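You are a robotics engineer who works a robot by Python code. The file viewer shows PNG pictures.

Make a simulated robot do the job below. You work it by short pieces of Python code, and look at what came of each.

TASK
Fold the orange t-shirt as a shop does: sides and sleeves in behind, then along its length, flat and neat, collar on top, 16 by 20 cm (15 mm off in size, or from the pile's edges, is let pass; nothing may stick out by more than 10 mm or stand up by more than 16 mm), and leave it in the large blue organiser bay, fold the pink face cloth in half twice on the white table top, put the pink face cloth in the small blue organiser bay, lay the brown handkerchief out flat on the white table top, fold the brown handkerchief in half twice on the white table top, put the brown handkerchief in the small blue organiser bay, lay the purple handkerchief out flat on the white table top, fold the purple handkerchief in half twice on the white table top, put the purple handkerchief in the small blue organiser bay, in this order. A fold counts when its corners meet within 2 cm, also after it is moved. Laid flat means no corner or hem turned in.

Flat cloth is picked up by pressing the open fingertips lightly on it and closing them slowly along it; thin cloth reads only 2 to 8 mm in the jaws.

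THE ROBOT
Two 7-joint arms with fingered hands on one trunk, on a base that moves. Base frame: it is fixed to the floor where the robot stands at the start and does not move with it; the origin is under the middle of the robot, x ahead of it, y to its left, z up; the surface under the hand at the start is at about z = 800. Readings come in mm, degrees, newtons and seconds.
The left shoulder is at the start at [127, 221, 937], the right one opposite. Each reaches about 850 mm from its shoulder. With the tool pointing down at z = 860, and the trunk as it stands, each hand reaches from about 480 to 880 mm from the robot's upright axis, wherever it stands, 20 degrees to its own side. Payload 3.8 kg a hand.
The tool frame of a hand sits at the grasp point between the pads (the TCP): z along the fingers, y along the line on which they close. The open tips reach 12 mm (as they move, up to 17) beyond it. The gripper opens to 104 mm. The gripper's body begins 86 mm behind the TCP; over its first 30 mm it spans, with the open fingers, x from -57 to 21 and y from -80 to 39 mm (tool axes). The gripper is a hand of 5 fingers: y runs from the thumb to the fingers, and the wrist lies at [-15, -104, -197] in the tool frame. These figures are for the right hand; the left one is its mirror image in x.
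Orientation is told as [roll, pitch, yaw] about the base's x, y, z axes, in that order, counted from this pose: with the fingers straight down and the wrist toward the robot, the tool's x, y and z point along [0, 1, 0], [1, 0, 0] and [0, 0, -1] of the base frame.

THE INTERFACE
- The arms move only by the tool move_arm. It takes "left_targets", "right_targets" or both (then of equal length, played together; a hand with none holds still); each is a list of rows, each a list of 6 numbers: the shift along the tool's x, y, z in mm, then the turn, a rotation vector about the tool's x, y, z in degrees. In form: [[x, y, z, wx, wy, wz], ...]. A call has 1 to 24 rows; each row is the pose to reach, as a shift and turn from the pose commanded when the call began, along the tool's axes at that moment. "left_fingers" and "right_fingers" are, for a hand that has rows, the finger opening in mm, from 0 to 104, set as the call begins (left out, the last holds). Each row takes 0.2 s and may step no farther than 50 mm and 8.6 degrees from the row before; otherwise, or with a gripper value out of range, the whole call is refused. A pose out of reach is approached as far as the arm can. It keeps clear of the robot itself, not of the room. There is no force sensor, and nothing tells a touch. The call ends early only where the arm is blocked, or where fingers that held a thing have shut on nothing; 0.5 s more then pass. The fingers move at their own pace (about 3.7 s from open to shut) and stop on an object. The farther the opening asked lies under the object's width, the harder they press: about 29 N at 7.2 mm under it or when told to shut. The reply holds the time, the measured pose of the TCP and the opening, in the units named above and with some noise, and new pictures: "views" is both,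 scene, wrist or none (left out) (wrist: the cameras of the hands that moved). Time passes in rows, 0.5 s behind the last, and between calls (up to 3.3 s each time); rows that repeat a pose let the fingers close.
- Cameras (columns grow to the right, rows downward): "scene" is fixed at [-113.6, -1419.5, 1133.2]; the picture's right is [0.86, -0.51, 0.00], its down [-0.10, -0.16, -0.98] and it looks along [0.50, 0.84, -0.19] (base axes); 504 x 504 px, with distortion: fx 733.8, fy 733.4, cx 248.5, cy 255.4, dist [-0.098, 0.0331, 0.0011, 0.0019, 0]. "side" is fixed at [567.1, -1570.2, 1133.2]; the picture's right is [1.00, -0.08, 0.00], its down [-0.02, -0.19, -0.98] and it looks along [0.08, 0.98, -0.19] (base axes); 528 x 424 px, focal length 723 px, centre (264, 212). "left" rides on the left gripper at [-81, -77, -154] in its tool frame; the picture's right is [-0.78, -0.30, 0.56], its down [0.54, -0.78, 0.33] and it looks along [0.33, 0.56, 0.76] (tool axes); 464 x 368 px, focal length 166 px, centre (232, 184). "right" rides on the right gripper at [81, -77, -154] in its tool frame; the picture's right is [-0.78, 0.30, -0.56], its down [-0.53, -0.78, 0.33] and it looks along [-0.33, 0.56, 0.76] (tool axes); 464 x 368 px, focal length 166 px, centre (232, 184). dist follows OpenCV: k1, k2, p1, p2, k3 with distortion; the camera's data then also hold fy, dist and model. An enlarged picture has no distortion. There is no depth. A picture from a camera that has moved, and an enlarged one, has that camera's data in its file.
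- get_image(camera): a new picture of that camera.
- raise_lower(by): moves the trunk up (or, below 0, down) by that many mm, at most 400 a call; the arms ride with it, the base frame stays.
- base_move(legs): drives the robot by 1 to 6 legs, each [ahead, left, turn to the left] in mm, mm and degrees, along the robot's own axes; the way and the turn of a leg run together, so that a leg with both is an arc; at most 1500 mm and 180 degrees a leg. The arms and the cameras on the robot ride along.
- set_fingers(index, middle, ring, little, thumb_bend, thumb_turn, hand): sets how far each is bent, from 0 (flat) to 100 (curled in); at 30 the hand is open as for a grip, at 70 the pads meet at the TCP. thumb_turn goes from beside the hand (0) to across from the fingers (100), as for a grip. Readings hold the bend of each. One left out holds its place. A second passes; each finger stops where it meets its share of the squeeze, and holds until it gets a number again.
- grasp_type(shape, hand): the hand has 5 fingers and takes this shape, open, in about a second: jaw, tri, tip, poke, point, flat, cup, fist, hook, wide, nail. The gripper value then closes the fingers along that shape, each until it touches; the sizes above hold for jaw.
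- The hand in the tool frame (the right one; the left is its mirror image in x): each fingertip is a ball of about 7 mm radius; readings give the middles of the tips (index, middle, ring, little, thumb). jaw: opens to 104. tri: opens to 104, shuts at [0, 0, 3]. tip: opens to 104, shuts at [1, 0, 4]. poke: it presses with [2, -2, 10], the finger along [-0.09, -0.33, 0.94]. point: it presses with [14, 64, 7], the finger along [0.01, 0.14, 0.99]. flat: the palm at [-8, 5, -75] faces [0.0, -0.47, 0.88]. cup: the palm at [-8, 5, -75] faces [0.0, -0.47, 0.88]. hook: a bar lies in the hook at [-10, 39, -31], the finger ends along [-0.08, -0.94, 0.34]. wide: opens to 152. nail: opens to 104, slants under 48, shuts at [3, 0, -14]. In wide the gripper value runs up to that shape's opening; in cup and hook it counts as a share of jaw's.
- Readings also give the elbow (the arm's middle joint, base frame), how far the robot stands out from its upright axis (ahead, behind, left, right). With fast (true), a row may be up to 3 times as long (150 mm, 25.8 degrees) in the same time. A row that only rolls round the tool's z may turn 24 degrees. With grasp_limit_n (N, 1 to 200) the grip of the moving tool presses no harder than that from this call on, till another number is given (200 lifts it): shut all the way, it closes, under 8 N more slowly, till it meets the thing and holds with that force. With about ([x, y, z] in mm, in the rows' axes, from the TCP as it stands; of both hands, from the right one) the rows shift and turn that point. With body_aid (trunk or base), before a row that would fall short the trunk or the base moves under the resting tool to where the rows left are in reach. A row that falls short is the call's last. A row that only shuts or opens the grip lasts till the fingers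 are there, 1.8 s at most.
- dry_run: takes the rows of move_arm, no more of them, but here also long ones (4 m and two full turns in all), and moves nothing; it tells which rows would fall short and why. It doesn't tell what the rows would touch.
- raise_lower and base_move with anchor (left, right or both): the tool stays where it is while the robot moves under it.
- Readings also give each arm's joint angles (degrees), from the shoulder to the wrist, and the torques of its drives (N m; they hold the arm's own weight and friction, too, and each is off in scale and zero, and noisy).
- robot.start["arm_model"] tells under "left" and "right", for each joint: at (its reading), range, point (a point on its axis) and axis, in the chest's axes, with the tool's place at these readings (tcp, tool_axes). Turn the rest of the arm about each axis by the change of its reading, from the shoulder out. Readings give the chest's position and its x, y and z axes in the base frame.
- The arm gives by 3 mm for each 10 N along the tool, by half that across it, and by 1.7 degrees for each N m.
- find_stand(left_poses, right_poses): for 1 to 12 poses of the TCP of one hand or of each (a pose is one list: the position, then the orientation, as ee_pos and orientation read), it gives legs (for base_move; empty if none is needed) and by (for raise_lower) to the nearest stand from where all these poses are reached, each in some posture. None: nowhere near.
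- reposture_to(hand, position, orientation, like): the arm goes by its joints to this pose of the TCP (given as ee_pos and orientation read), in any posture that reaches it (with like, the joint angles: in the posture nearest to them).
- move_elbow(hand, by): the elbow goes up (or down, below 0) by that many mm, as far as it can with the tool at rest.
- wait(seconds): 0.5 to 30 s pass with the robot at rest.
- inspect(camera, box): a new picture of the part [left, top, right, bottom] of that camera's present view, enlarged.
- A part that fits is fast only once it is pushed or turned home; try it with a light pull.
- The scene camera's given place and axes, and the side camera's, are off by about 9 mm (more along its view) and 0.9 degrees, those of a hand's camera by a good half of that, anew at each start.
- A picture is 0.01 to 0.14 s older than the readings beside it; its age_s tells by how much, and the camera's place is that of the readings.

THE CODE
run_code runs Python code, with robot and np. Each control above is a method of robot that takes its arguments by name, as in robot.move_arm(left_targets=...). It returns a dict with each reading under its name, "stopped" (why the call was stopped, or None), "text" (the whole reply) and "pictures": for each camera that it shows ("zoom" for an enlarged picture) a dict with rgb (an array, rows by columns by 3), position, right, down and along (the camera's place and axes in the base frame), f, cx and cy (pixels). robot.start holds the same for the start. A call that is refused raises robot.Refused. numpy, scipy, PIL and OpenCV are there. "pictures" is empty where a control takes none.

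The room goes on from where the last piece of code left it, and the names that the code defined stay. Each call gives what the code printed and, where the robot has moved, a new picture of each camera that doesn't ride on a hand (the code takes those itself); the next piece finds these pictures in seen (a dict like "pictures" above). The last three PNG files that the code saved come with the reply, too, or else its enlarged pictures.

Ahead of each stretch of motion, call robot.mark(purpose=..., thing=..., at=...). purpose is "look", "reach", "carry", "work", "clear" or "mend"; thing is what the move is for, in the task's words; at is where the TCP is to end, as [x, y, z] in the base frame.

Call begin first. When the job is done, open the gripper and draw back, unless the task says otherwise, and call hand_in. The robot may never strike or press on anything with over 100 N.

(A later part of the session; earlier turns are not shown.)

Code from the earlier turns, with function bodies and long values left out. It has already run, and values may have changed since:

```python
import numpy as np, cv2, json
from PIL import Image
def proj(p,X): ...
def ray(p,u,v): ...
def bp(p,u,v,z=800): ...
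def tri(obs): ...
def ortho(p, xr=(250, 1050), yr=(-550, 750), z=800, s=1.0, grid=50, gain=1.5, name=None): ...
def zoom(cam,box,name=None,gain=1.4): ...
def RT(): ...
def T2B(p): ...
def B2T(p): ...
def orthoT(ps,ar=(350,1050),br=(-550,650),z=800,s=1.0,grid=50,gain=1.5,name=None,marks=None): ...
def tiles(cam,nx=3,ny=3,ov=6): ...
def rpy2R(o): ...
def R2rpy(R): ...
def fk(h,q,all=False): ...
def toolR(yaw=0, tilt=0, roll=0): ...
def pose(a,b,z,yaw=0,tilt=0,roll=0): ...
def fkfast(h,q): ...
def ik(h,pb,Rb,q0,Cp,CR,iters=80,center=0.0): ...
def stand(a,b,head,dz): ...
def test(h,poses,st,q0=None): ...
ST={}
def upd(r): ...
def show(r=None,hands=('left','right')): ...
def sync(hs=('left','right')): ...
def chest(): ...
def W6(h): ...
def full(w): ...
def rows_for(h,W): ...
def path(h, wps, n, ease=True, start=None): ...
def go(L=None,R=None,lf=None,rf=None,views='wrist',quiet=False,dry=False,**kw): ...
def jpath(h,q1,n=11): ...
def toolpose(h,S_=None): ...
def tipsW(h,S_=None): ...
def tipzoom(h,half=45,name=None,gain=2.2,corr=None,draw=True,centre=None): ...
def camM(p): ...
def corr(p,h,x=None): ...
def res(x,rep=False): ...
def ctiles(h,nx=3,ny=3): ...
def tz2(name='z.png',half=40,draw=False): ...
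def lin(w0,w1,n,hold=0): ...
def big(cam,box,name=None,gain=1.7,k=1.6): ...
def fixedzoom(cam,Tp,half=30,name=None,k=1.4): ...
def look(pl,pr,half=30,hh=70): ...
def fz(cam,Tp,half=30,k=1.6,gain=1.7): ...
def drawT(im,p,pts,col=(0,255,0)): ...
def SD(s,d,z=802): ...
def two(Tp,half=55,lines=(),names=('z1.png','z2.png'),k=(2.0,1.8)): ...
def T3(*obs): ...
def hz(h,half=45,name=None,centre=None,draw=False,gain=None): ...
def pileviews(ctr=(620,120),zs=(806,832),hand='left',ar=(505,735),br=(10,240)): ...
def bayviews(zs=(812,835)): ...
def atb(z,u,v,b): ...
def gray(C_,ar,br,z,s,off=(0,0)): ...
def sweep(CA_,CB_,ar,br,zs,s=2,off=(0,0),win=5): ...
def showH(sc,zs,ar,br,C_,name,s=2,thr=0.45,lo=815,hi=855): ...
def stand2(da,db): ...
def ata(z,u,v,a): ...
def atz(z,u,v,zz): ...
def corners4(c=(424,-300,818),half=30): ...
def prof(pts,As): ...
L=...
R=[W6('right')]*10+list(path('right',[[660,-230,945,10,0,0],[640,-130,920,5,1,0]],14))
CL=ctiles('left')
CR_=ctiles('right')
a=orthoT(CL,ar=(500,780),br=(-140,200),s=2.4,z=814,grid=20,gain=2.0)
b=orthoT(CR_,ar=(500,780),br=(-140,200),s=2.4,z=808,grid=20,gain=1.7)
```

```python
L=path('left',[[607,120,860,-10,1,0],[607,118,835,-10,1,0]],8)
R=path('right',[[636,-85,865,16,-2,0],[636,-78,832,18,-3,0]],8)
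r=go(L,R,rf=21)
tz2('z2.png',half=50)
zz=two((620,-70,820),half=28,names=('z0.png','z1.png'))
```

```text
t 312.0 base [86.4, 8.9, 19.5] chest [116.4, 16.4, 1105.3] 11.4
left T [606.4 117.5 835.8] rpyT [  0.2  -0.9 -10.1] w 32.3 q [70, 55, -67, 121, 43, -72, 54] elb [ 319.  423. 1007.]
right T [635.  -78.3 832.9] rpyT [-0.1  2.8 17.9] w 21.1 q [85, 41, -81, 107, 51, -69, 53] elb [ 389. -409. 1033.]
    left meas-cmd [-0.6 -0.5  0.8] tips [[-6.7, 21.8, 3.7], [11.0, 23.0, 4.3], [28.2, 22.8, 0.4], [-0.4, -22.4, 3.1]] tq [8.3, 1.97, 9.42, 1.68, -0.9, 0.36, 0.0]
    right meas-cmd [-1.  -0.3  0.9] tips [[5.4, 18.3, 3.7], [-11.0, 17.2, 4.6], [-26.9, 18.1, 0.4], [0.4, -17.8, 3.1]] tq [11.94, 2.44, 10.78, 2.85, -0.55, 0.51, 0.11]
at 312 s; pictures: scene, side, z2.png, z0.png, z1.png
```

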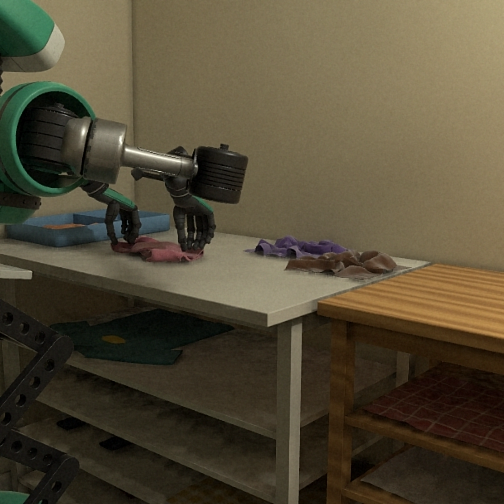

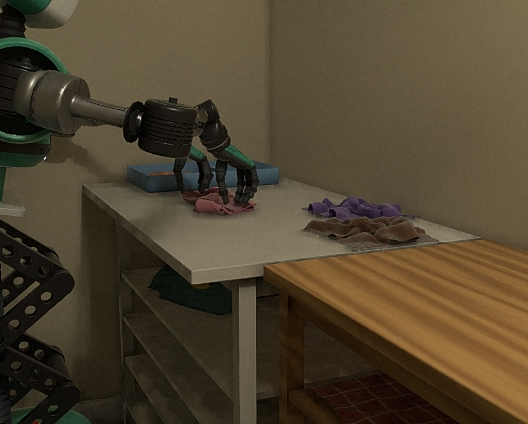

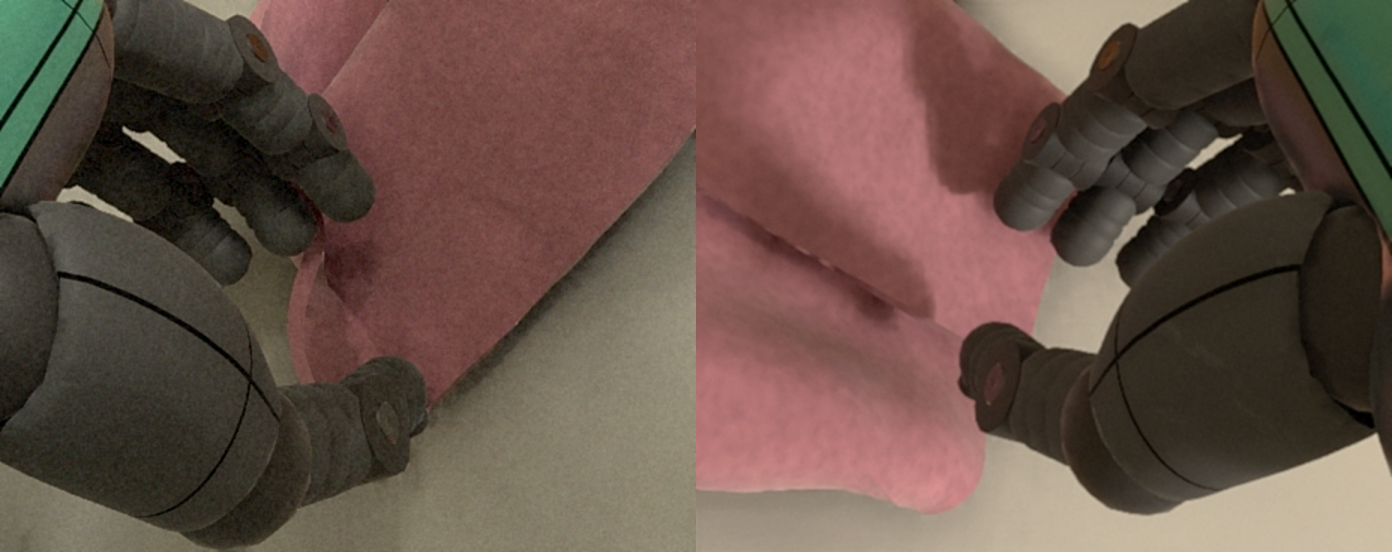

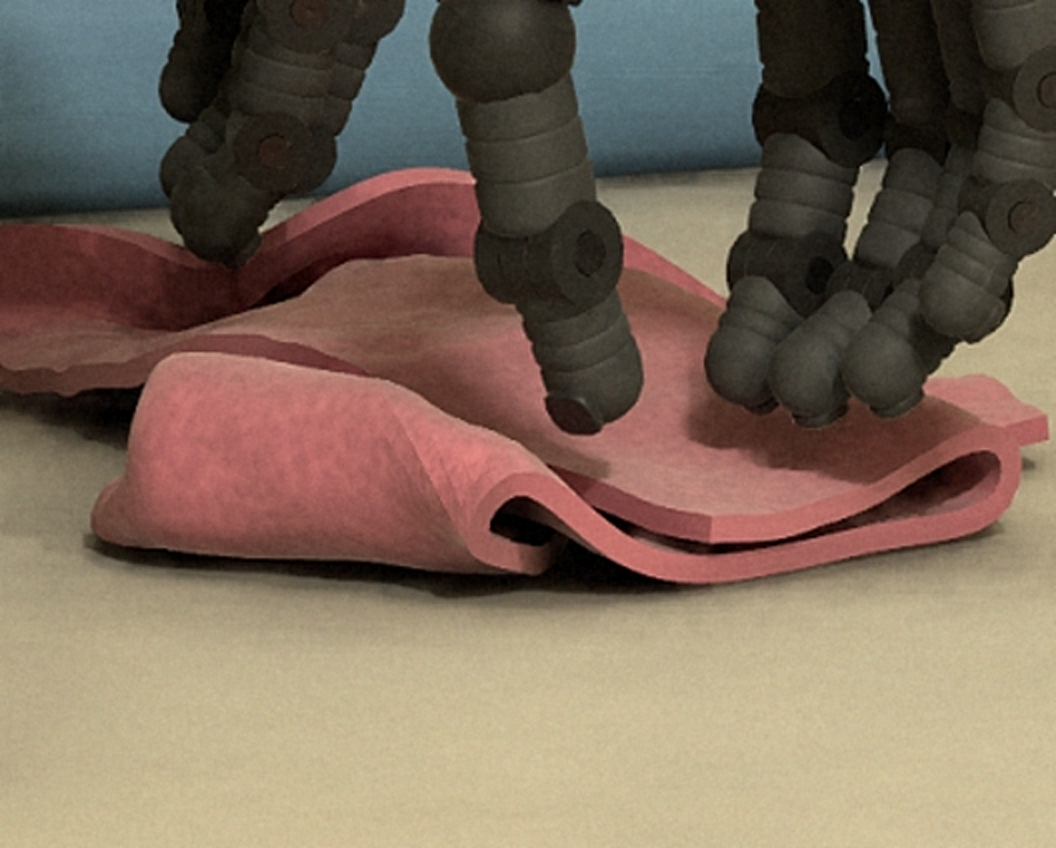

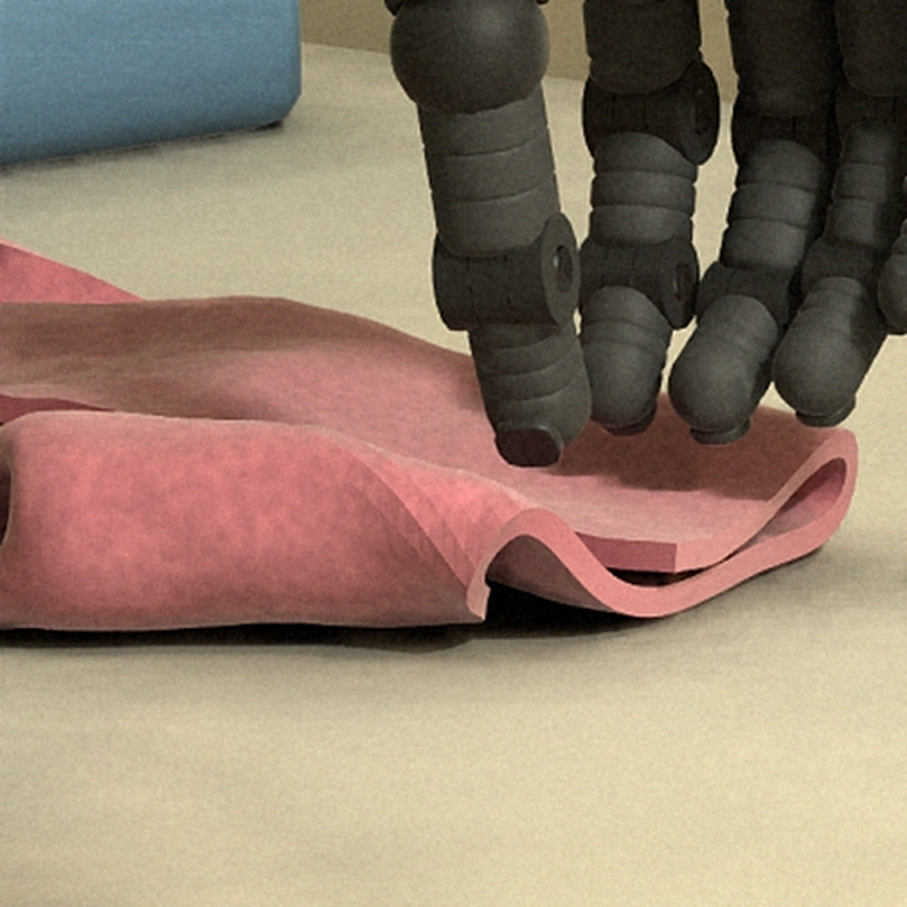

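```python
print(W6('left'),W6('right'))
print({k:(v if not isinstance(v,dict) else list(v.keys())) for k,v in ST.items()} if isinstance(ST,dict) else ST)
```

```text
[607. 118. 835. -10.   1.   0.] [636. -78. 832.  18.  -3.   0.]
{'stopped': None, 'clock': 312.0, 'left_ee_pos': [535.1, 308.5, 835.8], 'left_orientation': [0.2, -0.9, 8.9], 'left_width': 32.3, 'left_shape': 'jaw', 'left_bend': [59.0, 58.0, 58.0, 59.0, 57.0, 100.0], 'left_fingertips': [[-6.7, 21.8, 3.7], [11.0, 23.0, 4.3], [28.2, 22.8, 0.4], [43.0, 25.0, -13.3], [-0.4, -22.4, 3.1]], 'left_joint angles': [69.7, 54.6, -67.1, 120.6, 42.6, -72.3, 54.1], 'left_joint torques': [8.3, 1.97, 9.42, 1.68, -0.9, 0.36, 0.0], 'left_elbow': [164.0, 504.0, 1006.9], 'right_ee_pos': [625.9, 132.7, 832.9], 'right_orientation': [-0.1, 2.8, 36.9], 'right_width': 21.1, 'right_shape': 'jaw', 'right_bend': [62.0, 62.0, 62.0, 62.0, 62.0, 100.0], 'right_fingertips': [[5.4, 18.3, 3.7], [-11.0, 17.2, 4.6], [-26.9, 18.1, 0.4], [-43.1, 20.0, -12.4], [0.4, -17.8, 3.1]], 'right_joint angles': [84.6, 40.8, -81.1, 107.4, 50.6, -69.4, 52.6], 'right_joint torques': [11.94, 2.44, 10.78, 2.85, -0.55, 0.51, 0.11], 'right_elbow': [500.8, -259.9, 1032.8], 'trunk travel left (down, up)': [-180.0, 276.0], 'robot x, y, heading': [86.4, 8.9, 19.5], 'stands out': [610.0, 390.0, 510.0, 460.0], 'chest position': [116.4, 16.4, 1105.3], 'chest axes': [[0.9237, 0.328, -0.1981], [-0.3346, 0.9424, 0.0001], [0.1867, 0.0662, 0.9802]], "left joints allow a turn about the tool's z of": [210.0, -120.0], "right joints allow a turn about the tool's z of": [150.0, -150.0], 'right hand out of reach, approached as far as the arm can': 'row 8 (row 8: joint 4 at its end (1 is at the shoulder); short by 10.0 mm and 2.0 degrees)'}
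at 312 s; pictures: none, as the robot has not moved
```

```python
tl=ctiles('left'); tr=ctiles('right')
orthoT(tl,(480,860),(-220,260),802,2.0,50,1.5,'oL.png')
orthoT(tr,(480,860),(-220,260),802,2.0,50,1.5,'oR.png')
```

```text
at 312 s; pictures: oL.png, oR.png
```

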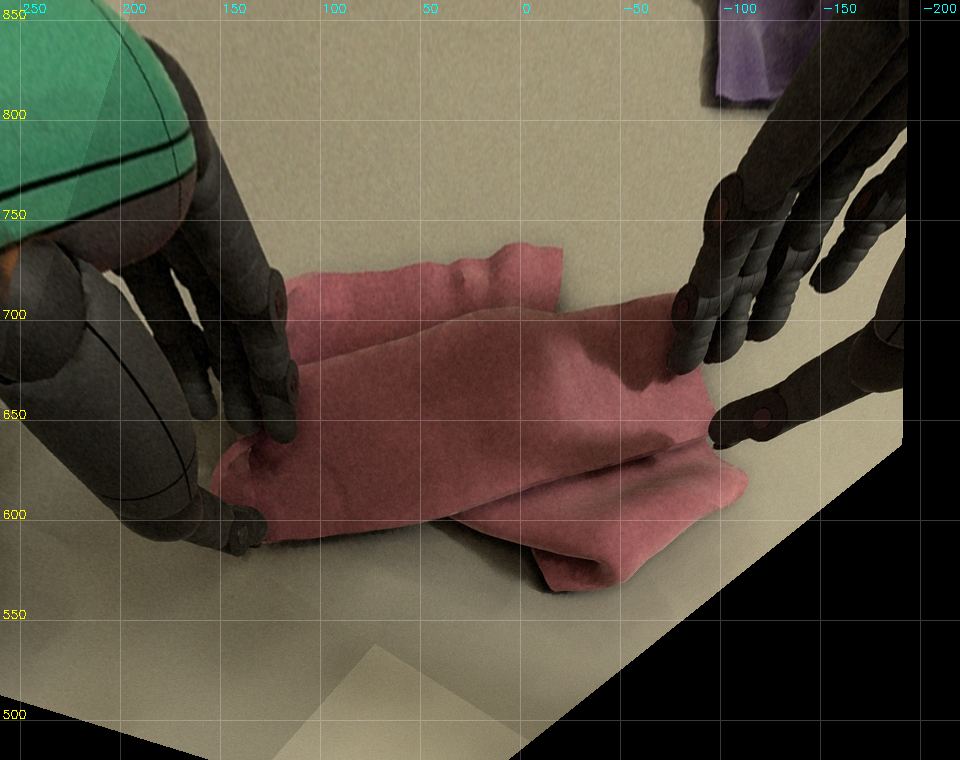

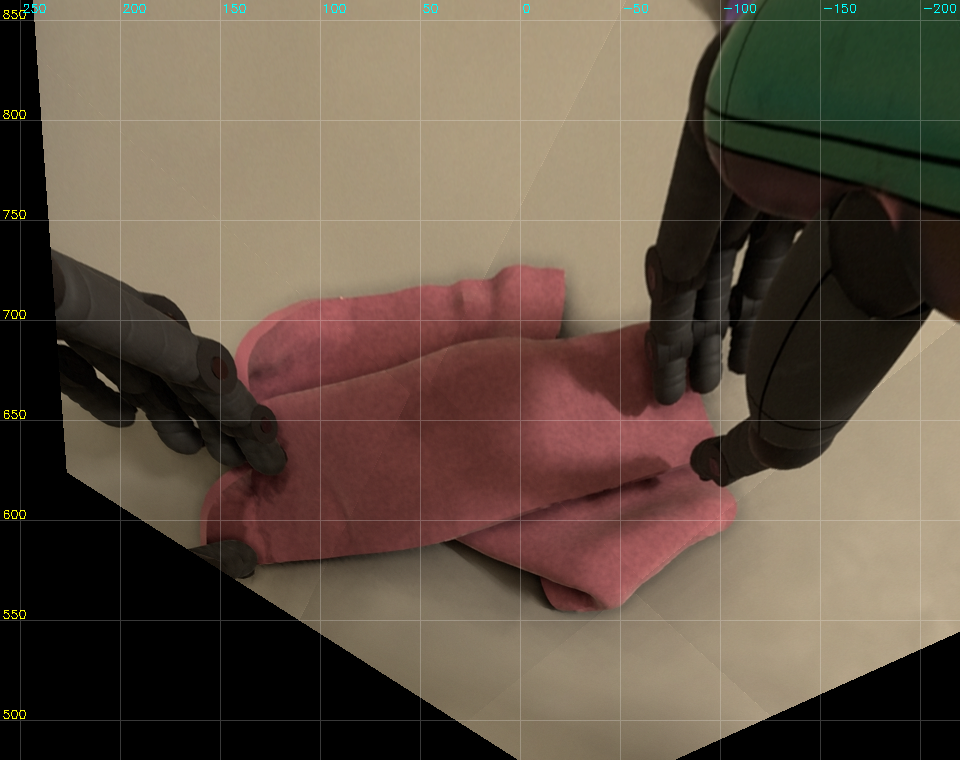

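```python
robot.mark(purpose='mend',thing='pink face cloth',at=list(map(float,T2B([607,118,816]))))
r=go(lin(W6('left'),[607,118,816,-10,1,0],3,1),lin(W6('right'),[636,-78,813.5,18,-3,0],3,1))
hz('left',45,'hl.png'); hz('right',45,'hr.png')
```

```text
t 313.3 base [86.4, 8.9, 19.5] chest [116.2, 16.3, 1105.3] 11.4
left T [607.4 116.9 818. ] rpyT [  0.3  -1.3 -10.1] w 26.9 q [68, 54, -68, 120, 40, -70, 55] elb [ 318.  422. 1000.]
right T [635.4 -79.  815.2] rpyT [ 0.   2.7 17.9] w 21.6 q [83, 41, -82, 107, 48, -68, 53] elb [ 387. -408. 1025.]
    left meas-cmd [ 0.4 -1.1  2. ] tips [[-5.8, 15.7, 2.7], [11.1, 19.5, 3.3], [28.4, 18.2, 0.1], [-0.2, -12.0, -0.2]] tq [6.8, 2.29, 7.35, 1.37, -0.33, 0.07, 0.02]
    right meas-cmd [-0.6 -1.   1.7] tips [[5.4, 18.3, 3.7], [-10.7, 17.6, 4.6], [-26.9, 18.1, 0.4], [0.4, -17.8, 3.1]] tq [10.67, 1.39, 9.21, 2.05, -0.22, 0.3, 0.03]
at 313 s; pictures: scene, side, hl.png, hr.png
```

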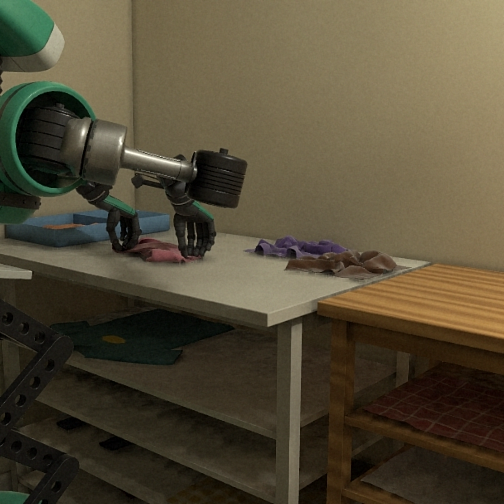

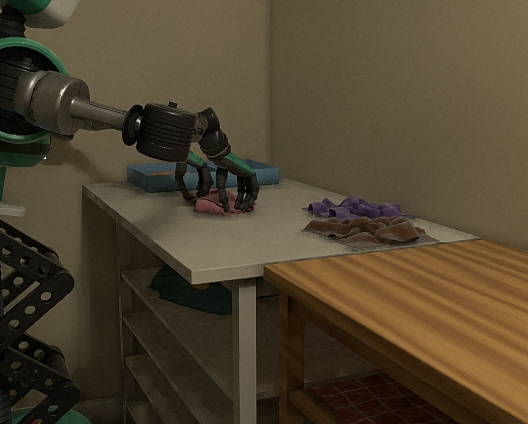

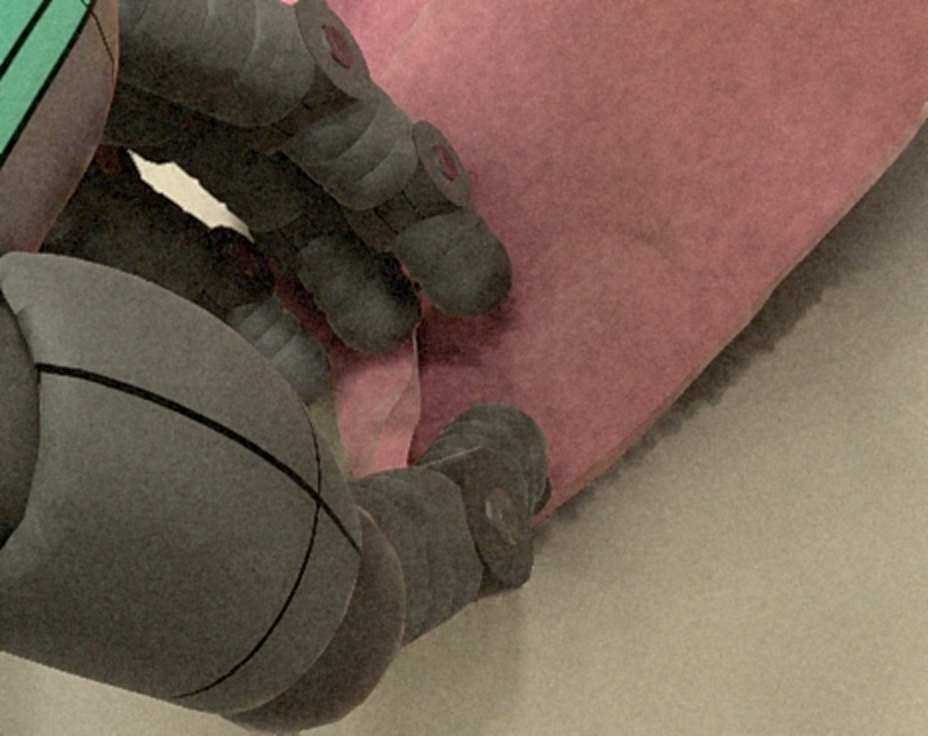

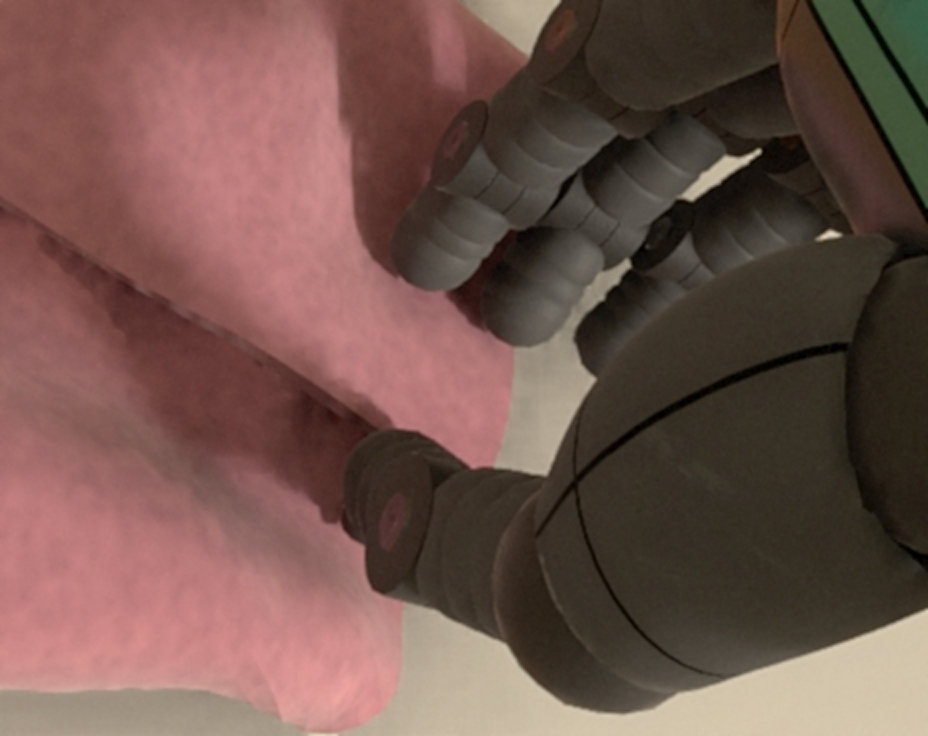

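```python
def ydir(yaw): return np.array([np.cos(np.radians(yaw)),np.sin(np.radians(yaw)),0,0,0,0])
L0=W6('left'); R0_=W6('right')
r=go(lin(L0,L0+ydir(-10)*9+np.array([0,0,0.5,0,0,0]),5,2),lin(R0_,R0_+ydir(18)*10,5,2),lf=0,rf=0)
hz('left',45,'hl.png'); hz('right',45,'hr.png')
```

```text
t 315.2 base [86.4, 8.9, 19.5] chest [116.4, 16.3, 1103.8] 11.5
left T [614.7 115.3 818.5] rpyT [  0.3  -1.1 -10.2] w 0.0 q [69, 53, -68, 118, 41, -71, 54] elb [323. 418. 998.]
right T [644.6 -76.  815.8] rpyT [ 0.   2.8 17.9] w 0.0 q [84, 39, -83, 104, 50, -67, 52] elb [ 393. -403. 1028.]
    left meas-cmd [-1.1 -1.1  2. ] tips [[-6.7, 4.7, 5.1], [9.3, 0.3, 4.3], [28.7, -0.2, 0.5], [0.9, 0.8, 3.1]] tq [6.55, 2.06, 7.54, 1.68, -0.27, 0.22, 0.02]
    right meas-cmd [-0.9 -1.1  2.3] tips [[6.9, 3.0, 3.8], [-11.7, 2.9, 3.1], [-26.9, -0.1, 1.4], [0.6, -7.3, 4.7]] tq [10.83, 2.5, 8.42, 1.12, -0.34, 0.18, -0.02]
at 315 s; pictures: scene, side, hl.png, hr.png
```

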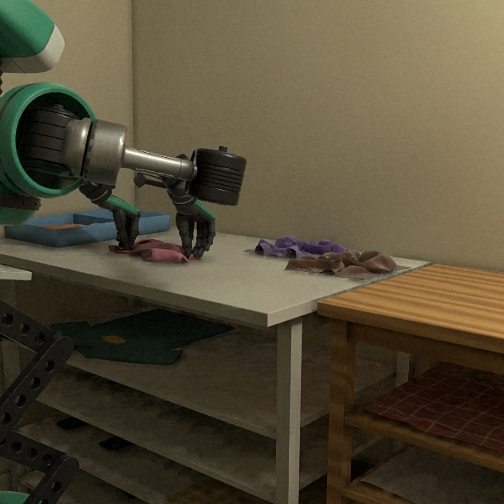

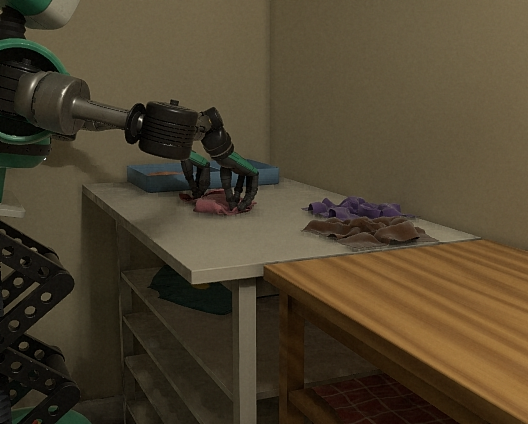

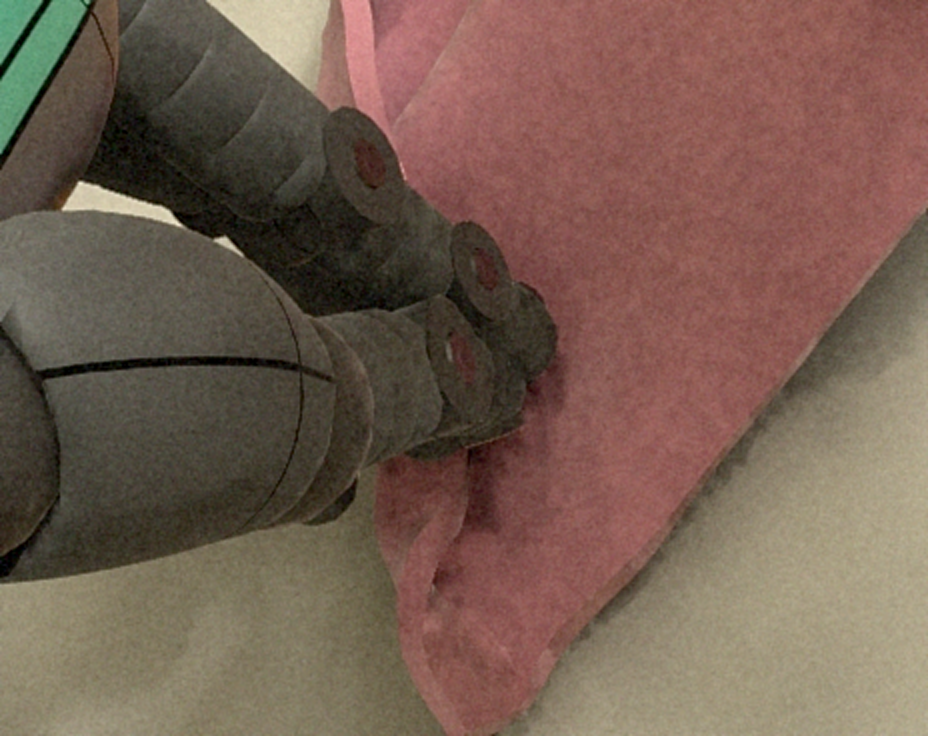

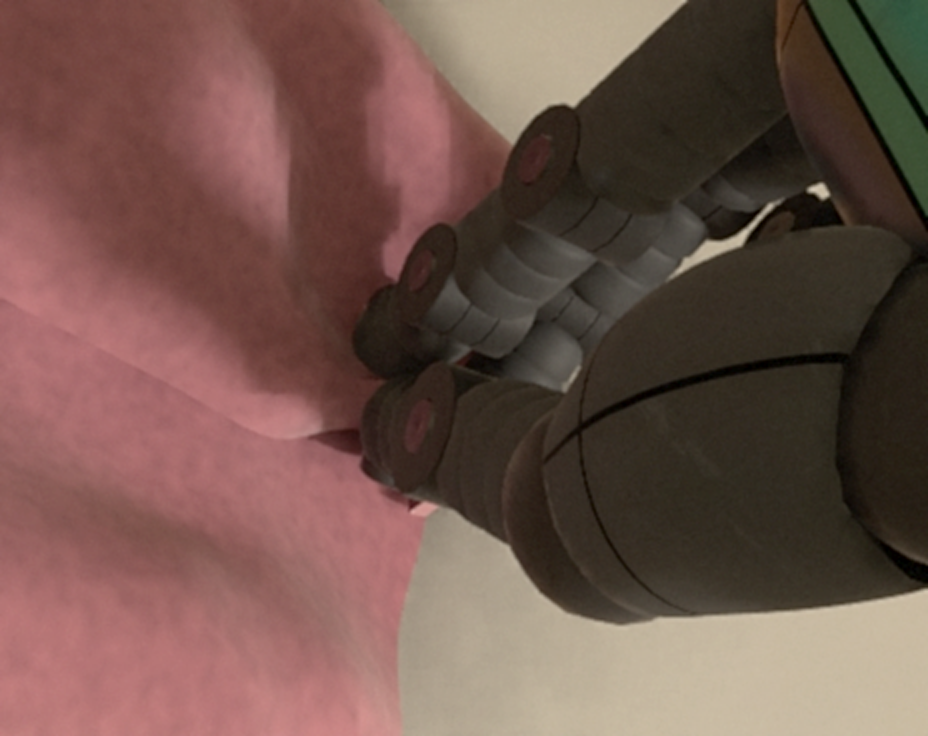

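```python
zl=hz('left',50,'hl.png',centre=[590,110,808]); zr=hz('right',28,'hr.png',centre=[590,110,808])
print(type(zl), zl.keys() if isinstance(zl,dict) else None)
zs,zc=two([600,60,812],35)
```

```text
<class 'tuple'> None
at 315 s; pictures: hr.png, z1.png, z2.png
```

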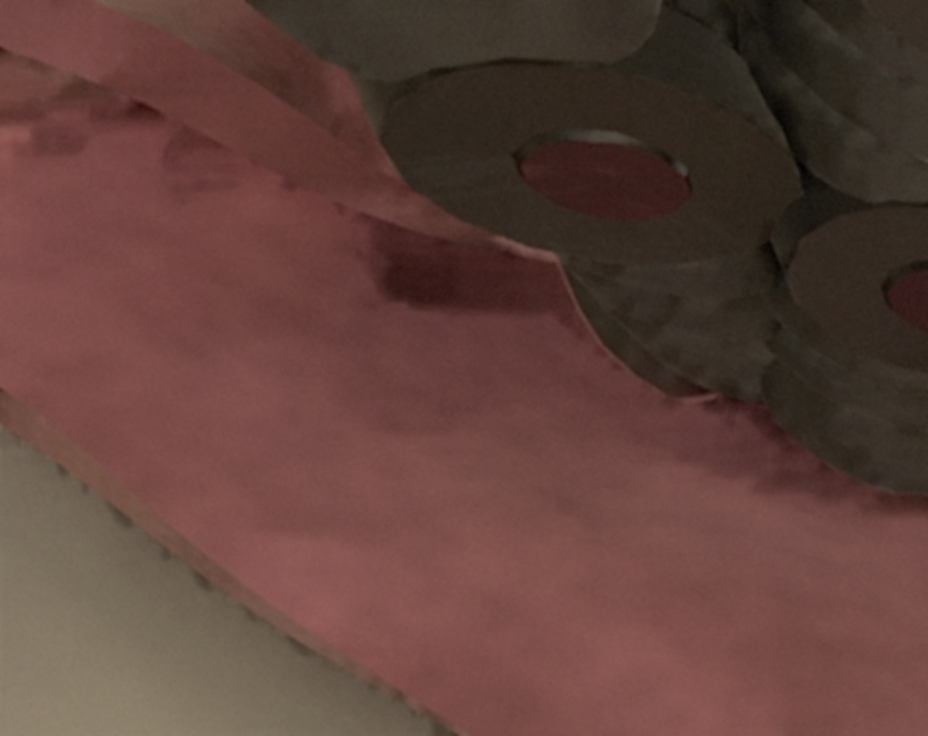

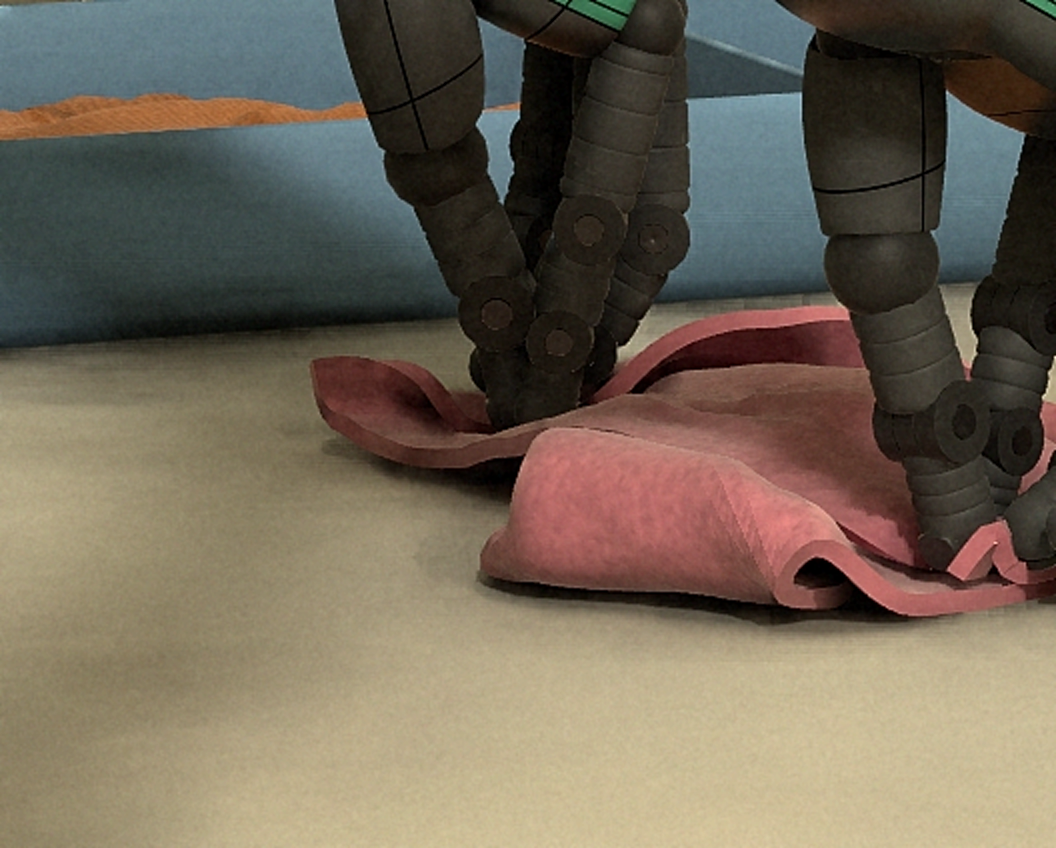

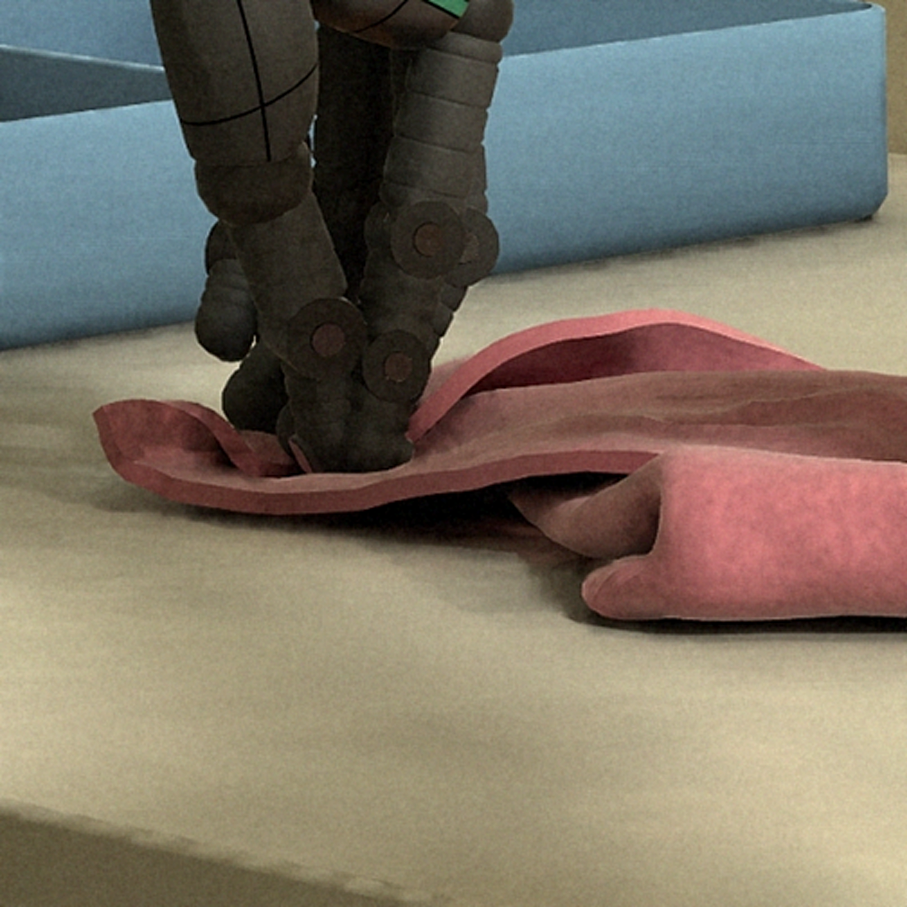

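```python
zl=hz('left',60,'hl.png',centre=[595,115,812])
print([type(x) for x in zl])
zl0=[x for x in zl if isinstance(x,dict)][0]
orthoT(zl0,(550,660),(60,170),815,6.0,10,2.5,'oL.png')
X=T3((zs,315,362),(zc,96,413))
X=T3((zs,430,455),(zc,280,502))
```

```text
[<class 'dict'>, <class 'numpy.ndarray'>]
[577.5 143.6 815.5] [array([-0.4,  1.6]), array([ 0.6, -2.1])]
[591.1 105.2 800.3] [array([-0.4,  0. ]), array([ 0.7, -0.3])]
at 315 s; pictures: hl.png, oL.png
```

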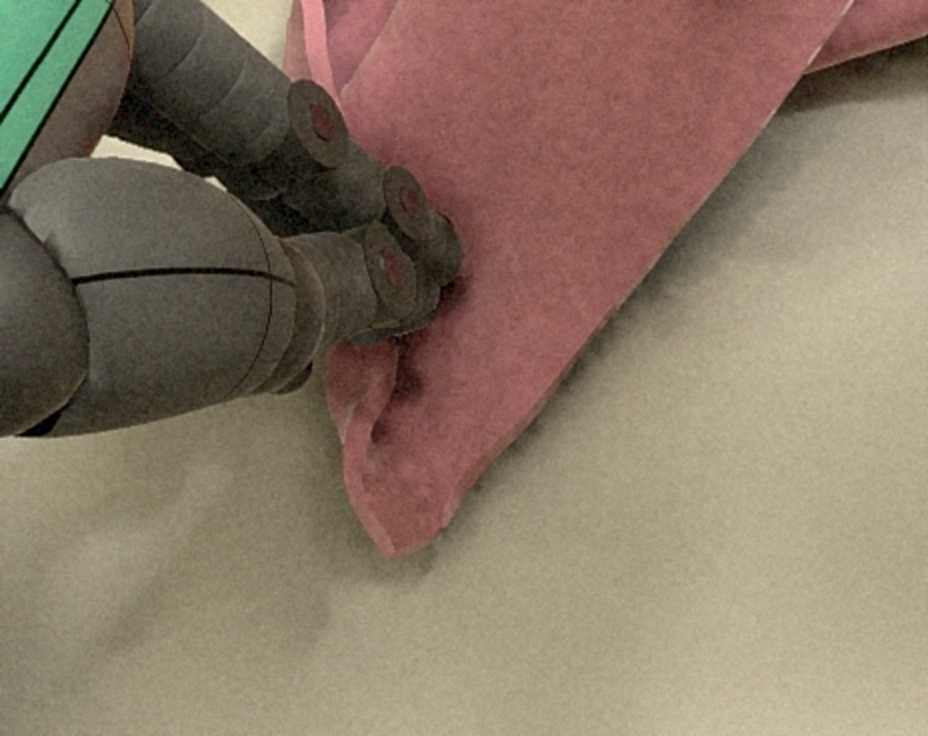

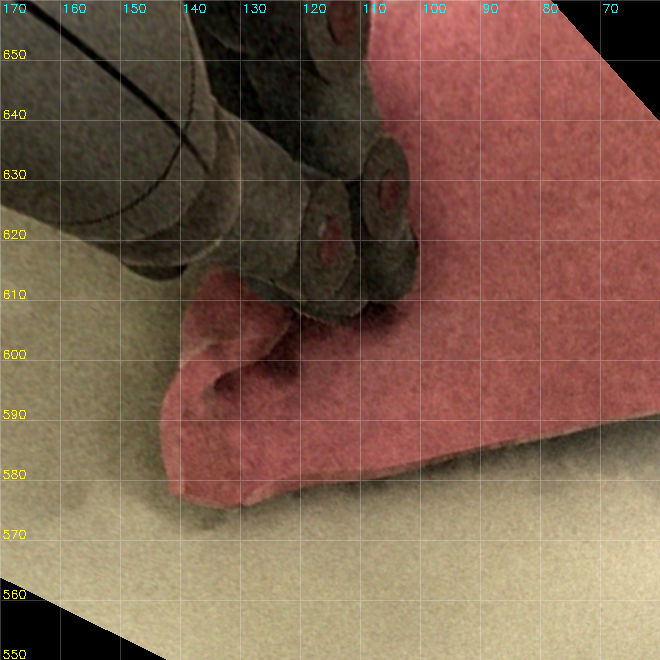

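```python
robot.mark(purpose='mend',thing='pink face cloth',at=list(map(float,T2B([587,124,817]))))
Lw=[[614,116,828,-10,2,0],[609,118,835,-10,3,0],[600,121,838,-10,4,0],[591,123,837,-10,5,0],[587,124,832,-10,5,0],[587,124,825,-10,5,0],[587,124,819,-10,5,0],[587,124,817.5,-10,5,0]]
r=go(Lw,None,lf=22)
hz('left',45,'hl.png'); zs,zc=two([590,120,812],18)
```

```text
t 317.2 base [86.4, 8.9, 19.5] chest [116.5, 16.5, 1103.8] 11.5
left T [585.9 123.1 819.1] rpyT [ -0.1  -4.9 -10.1] w 20.6 q [66, 60, -69, 127, 35, -68, 59] elb [ 296.  439. 1004.]
    left meas-cmd [-1.1 -0.9  1.6] tips [[-6.0, 18.3, 4.3], [11.1, 17.8, 4.2], [28.4, 18.2, 0.2], [0.4, -19.0, 3.5]] tq [6.75, 2.21, 8.2, 1.35, -0.97, 0.23, 0.03]
at 317 s; pictures: scene, side, hl.png, z1.png, z2.png
```

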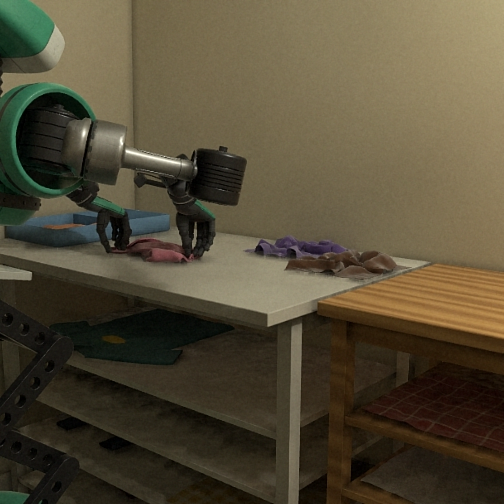

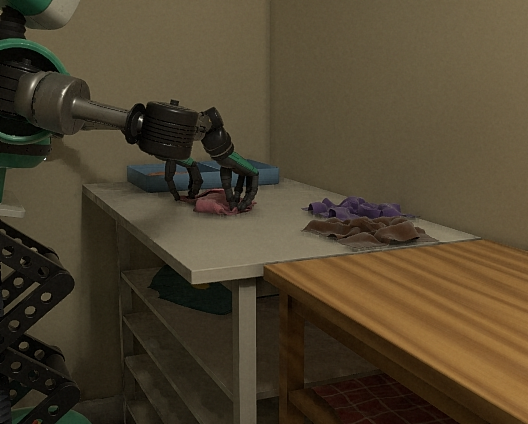

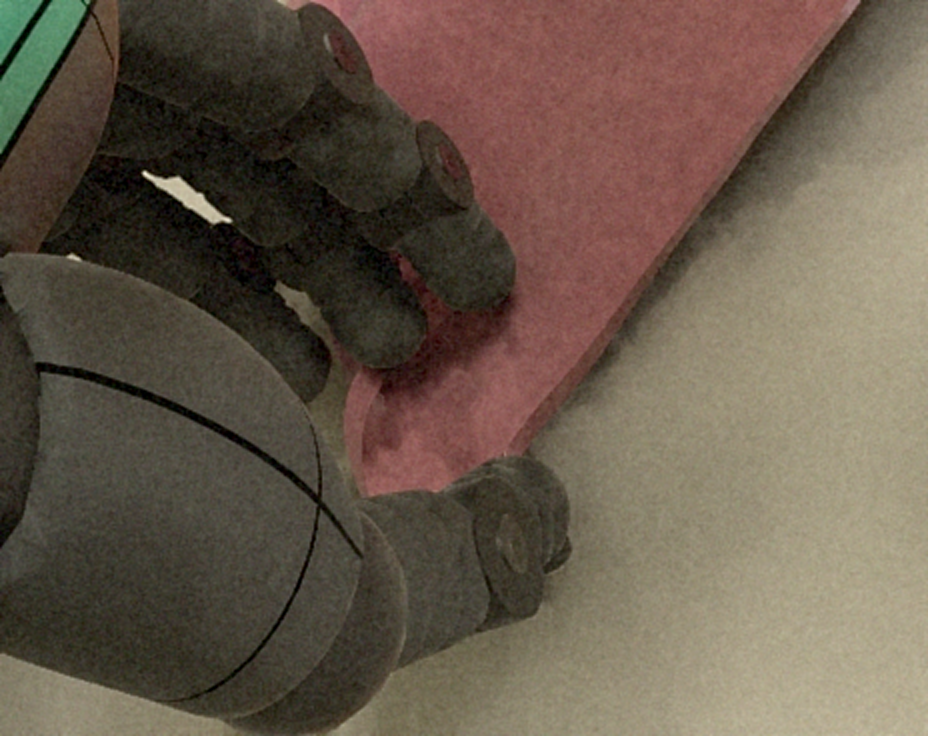

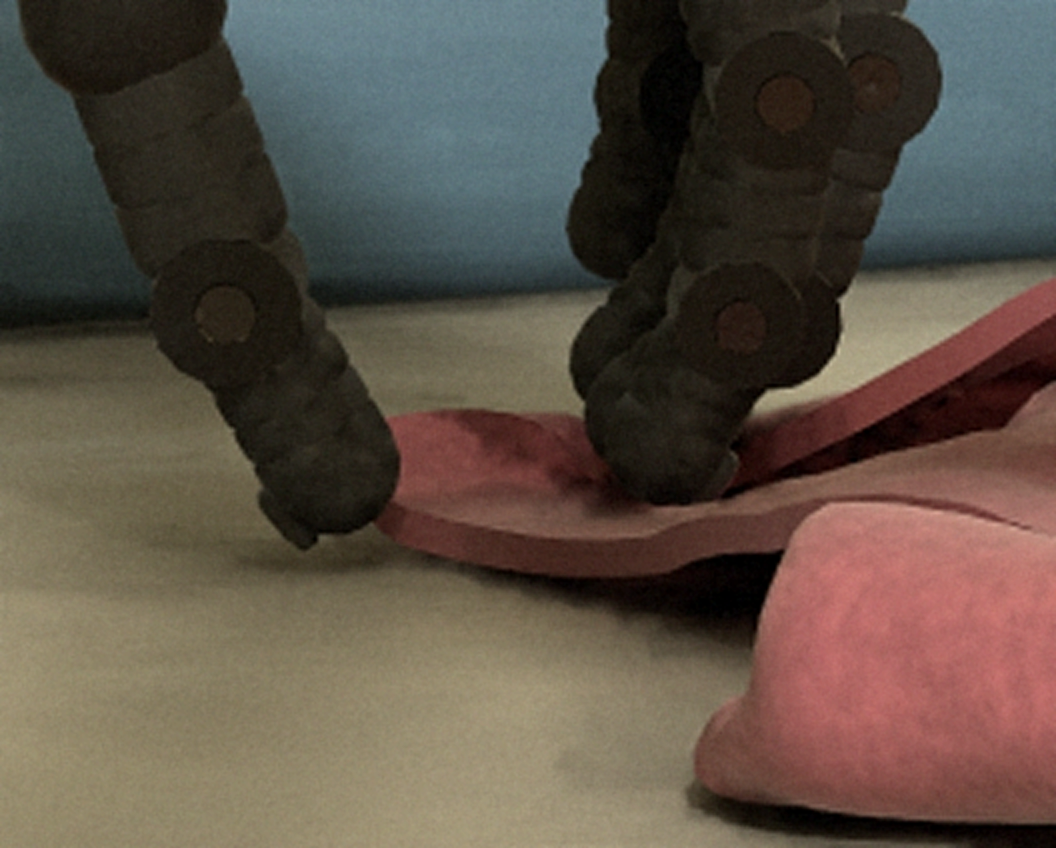

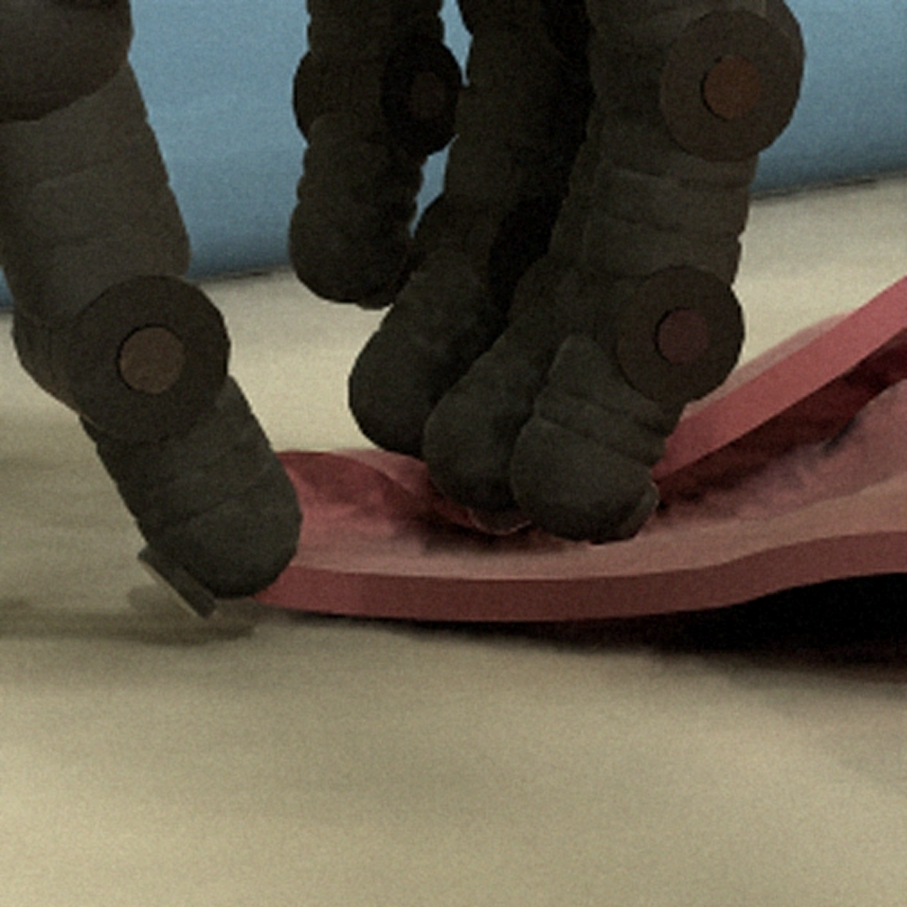

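```python
L0=np.array([587,124,815.3,-10,4,0.])
r=go([L0]+lin(L0,L0+ydir(-10)*10,5,2),None,lf=0)
hz('left',45,'hl.png'); zs,zc=two([595,120,812],18)
```

```text
t 319.3 base [86.4, 8.9, 19.6] chest [116.2, 16.5, 1103.8] 11.5
left T [595.6 121.6 817.3] rpyT [  0.2  -4.2 -10.1] w 0.0 q [66, 58, -68, 124, 36, -68, 58] elb [ 303.  433. 1001.]
    left meas-cmd [-1.2 -0.7  2. ] tips [[-8.0, 1.0, 4.3], [10.3, 0.2, 3.4], [27.1, -0.6, 0.2], [1.3, 2.1, 2.3]] tq [6.45, 2.52, 7.3, 1.55, -0.32, 0.18, 0.03]
at 319 s; pictures: scene, side, hl.png, z1.png, z2.png
```

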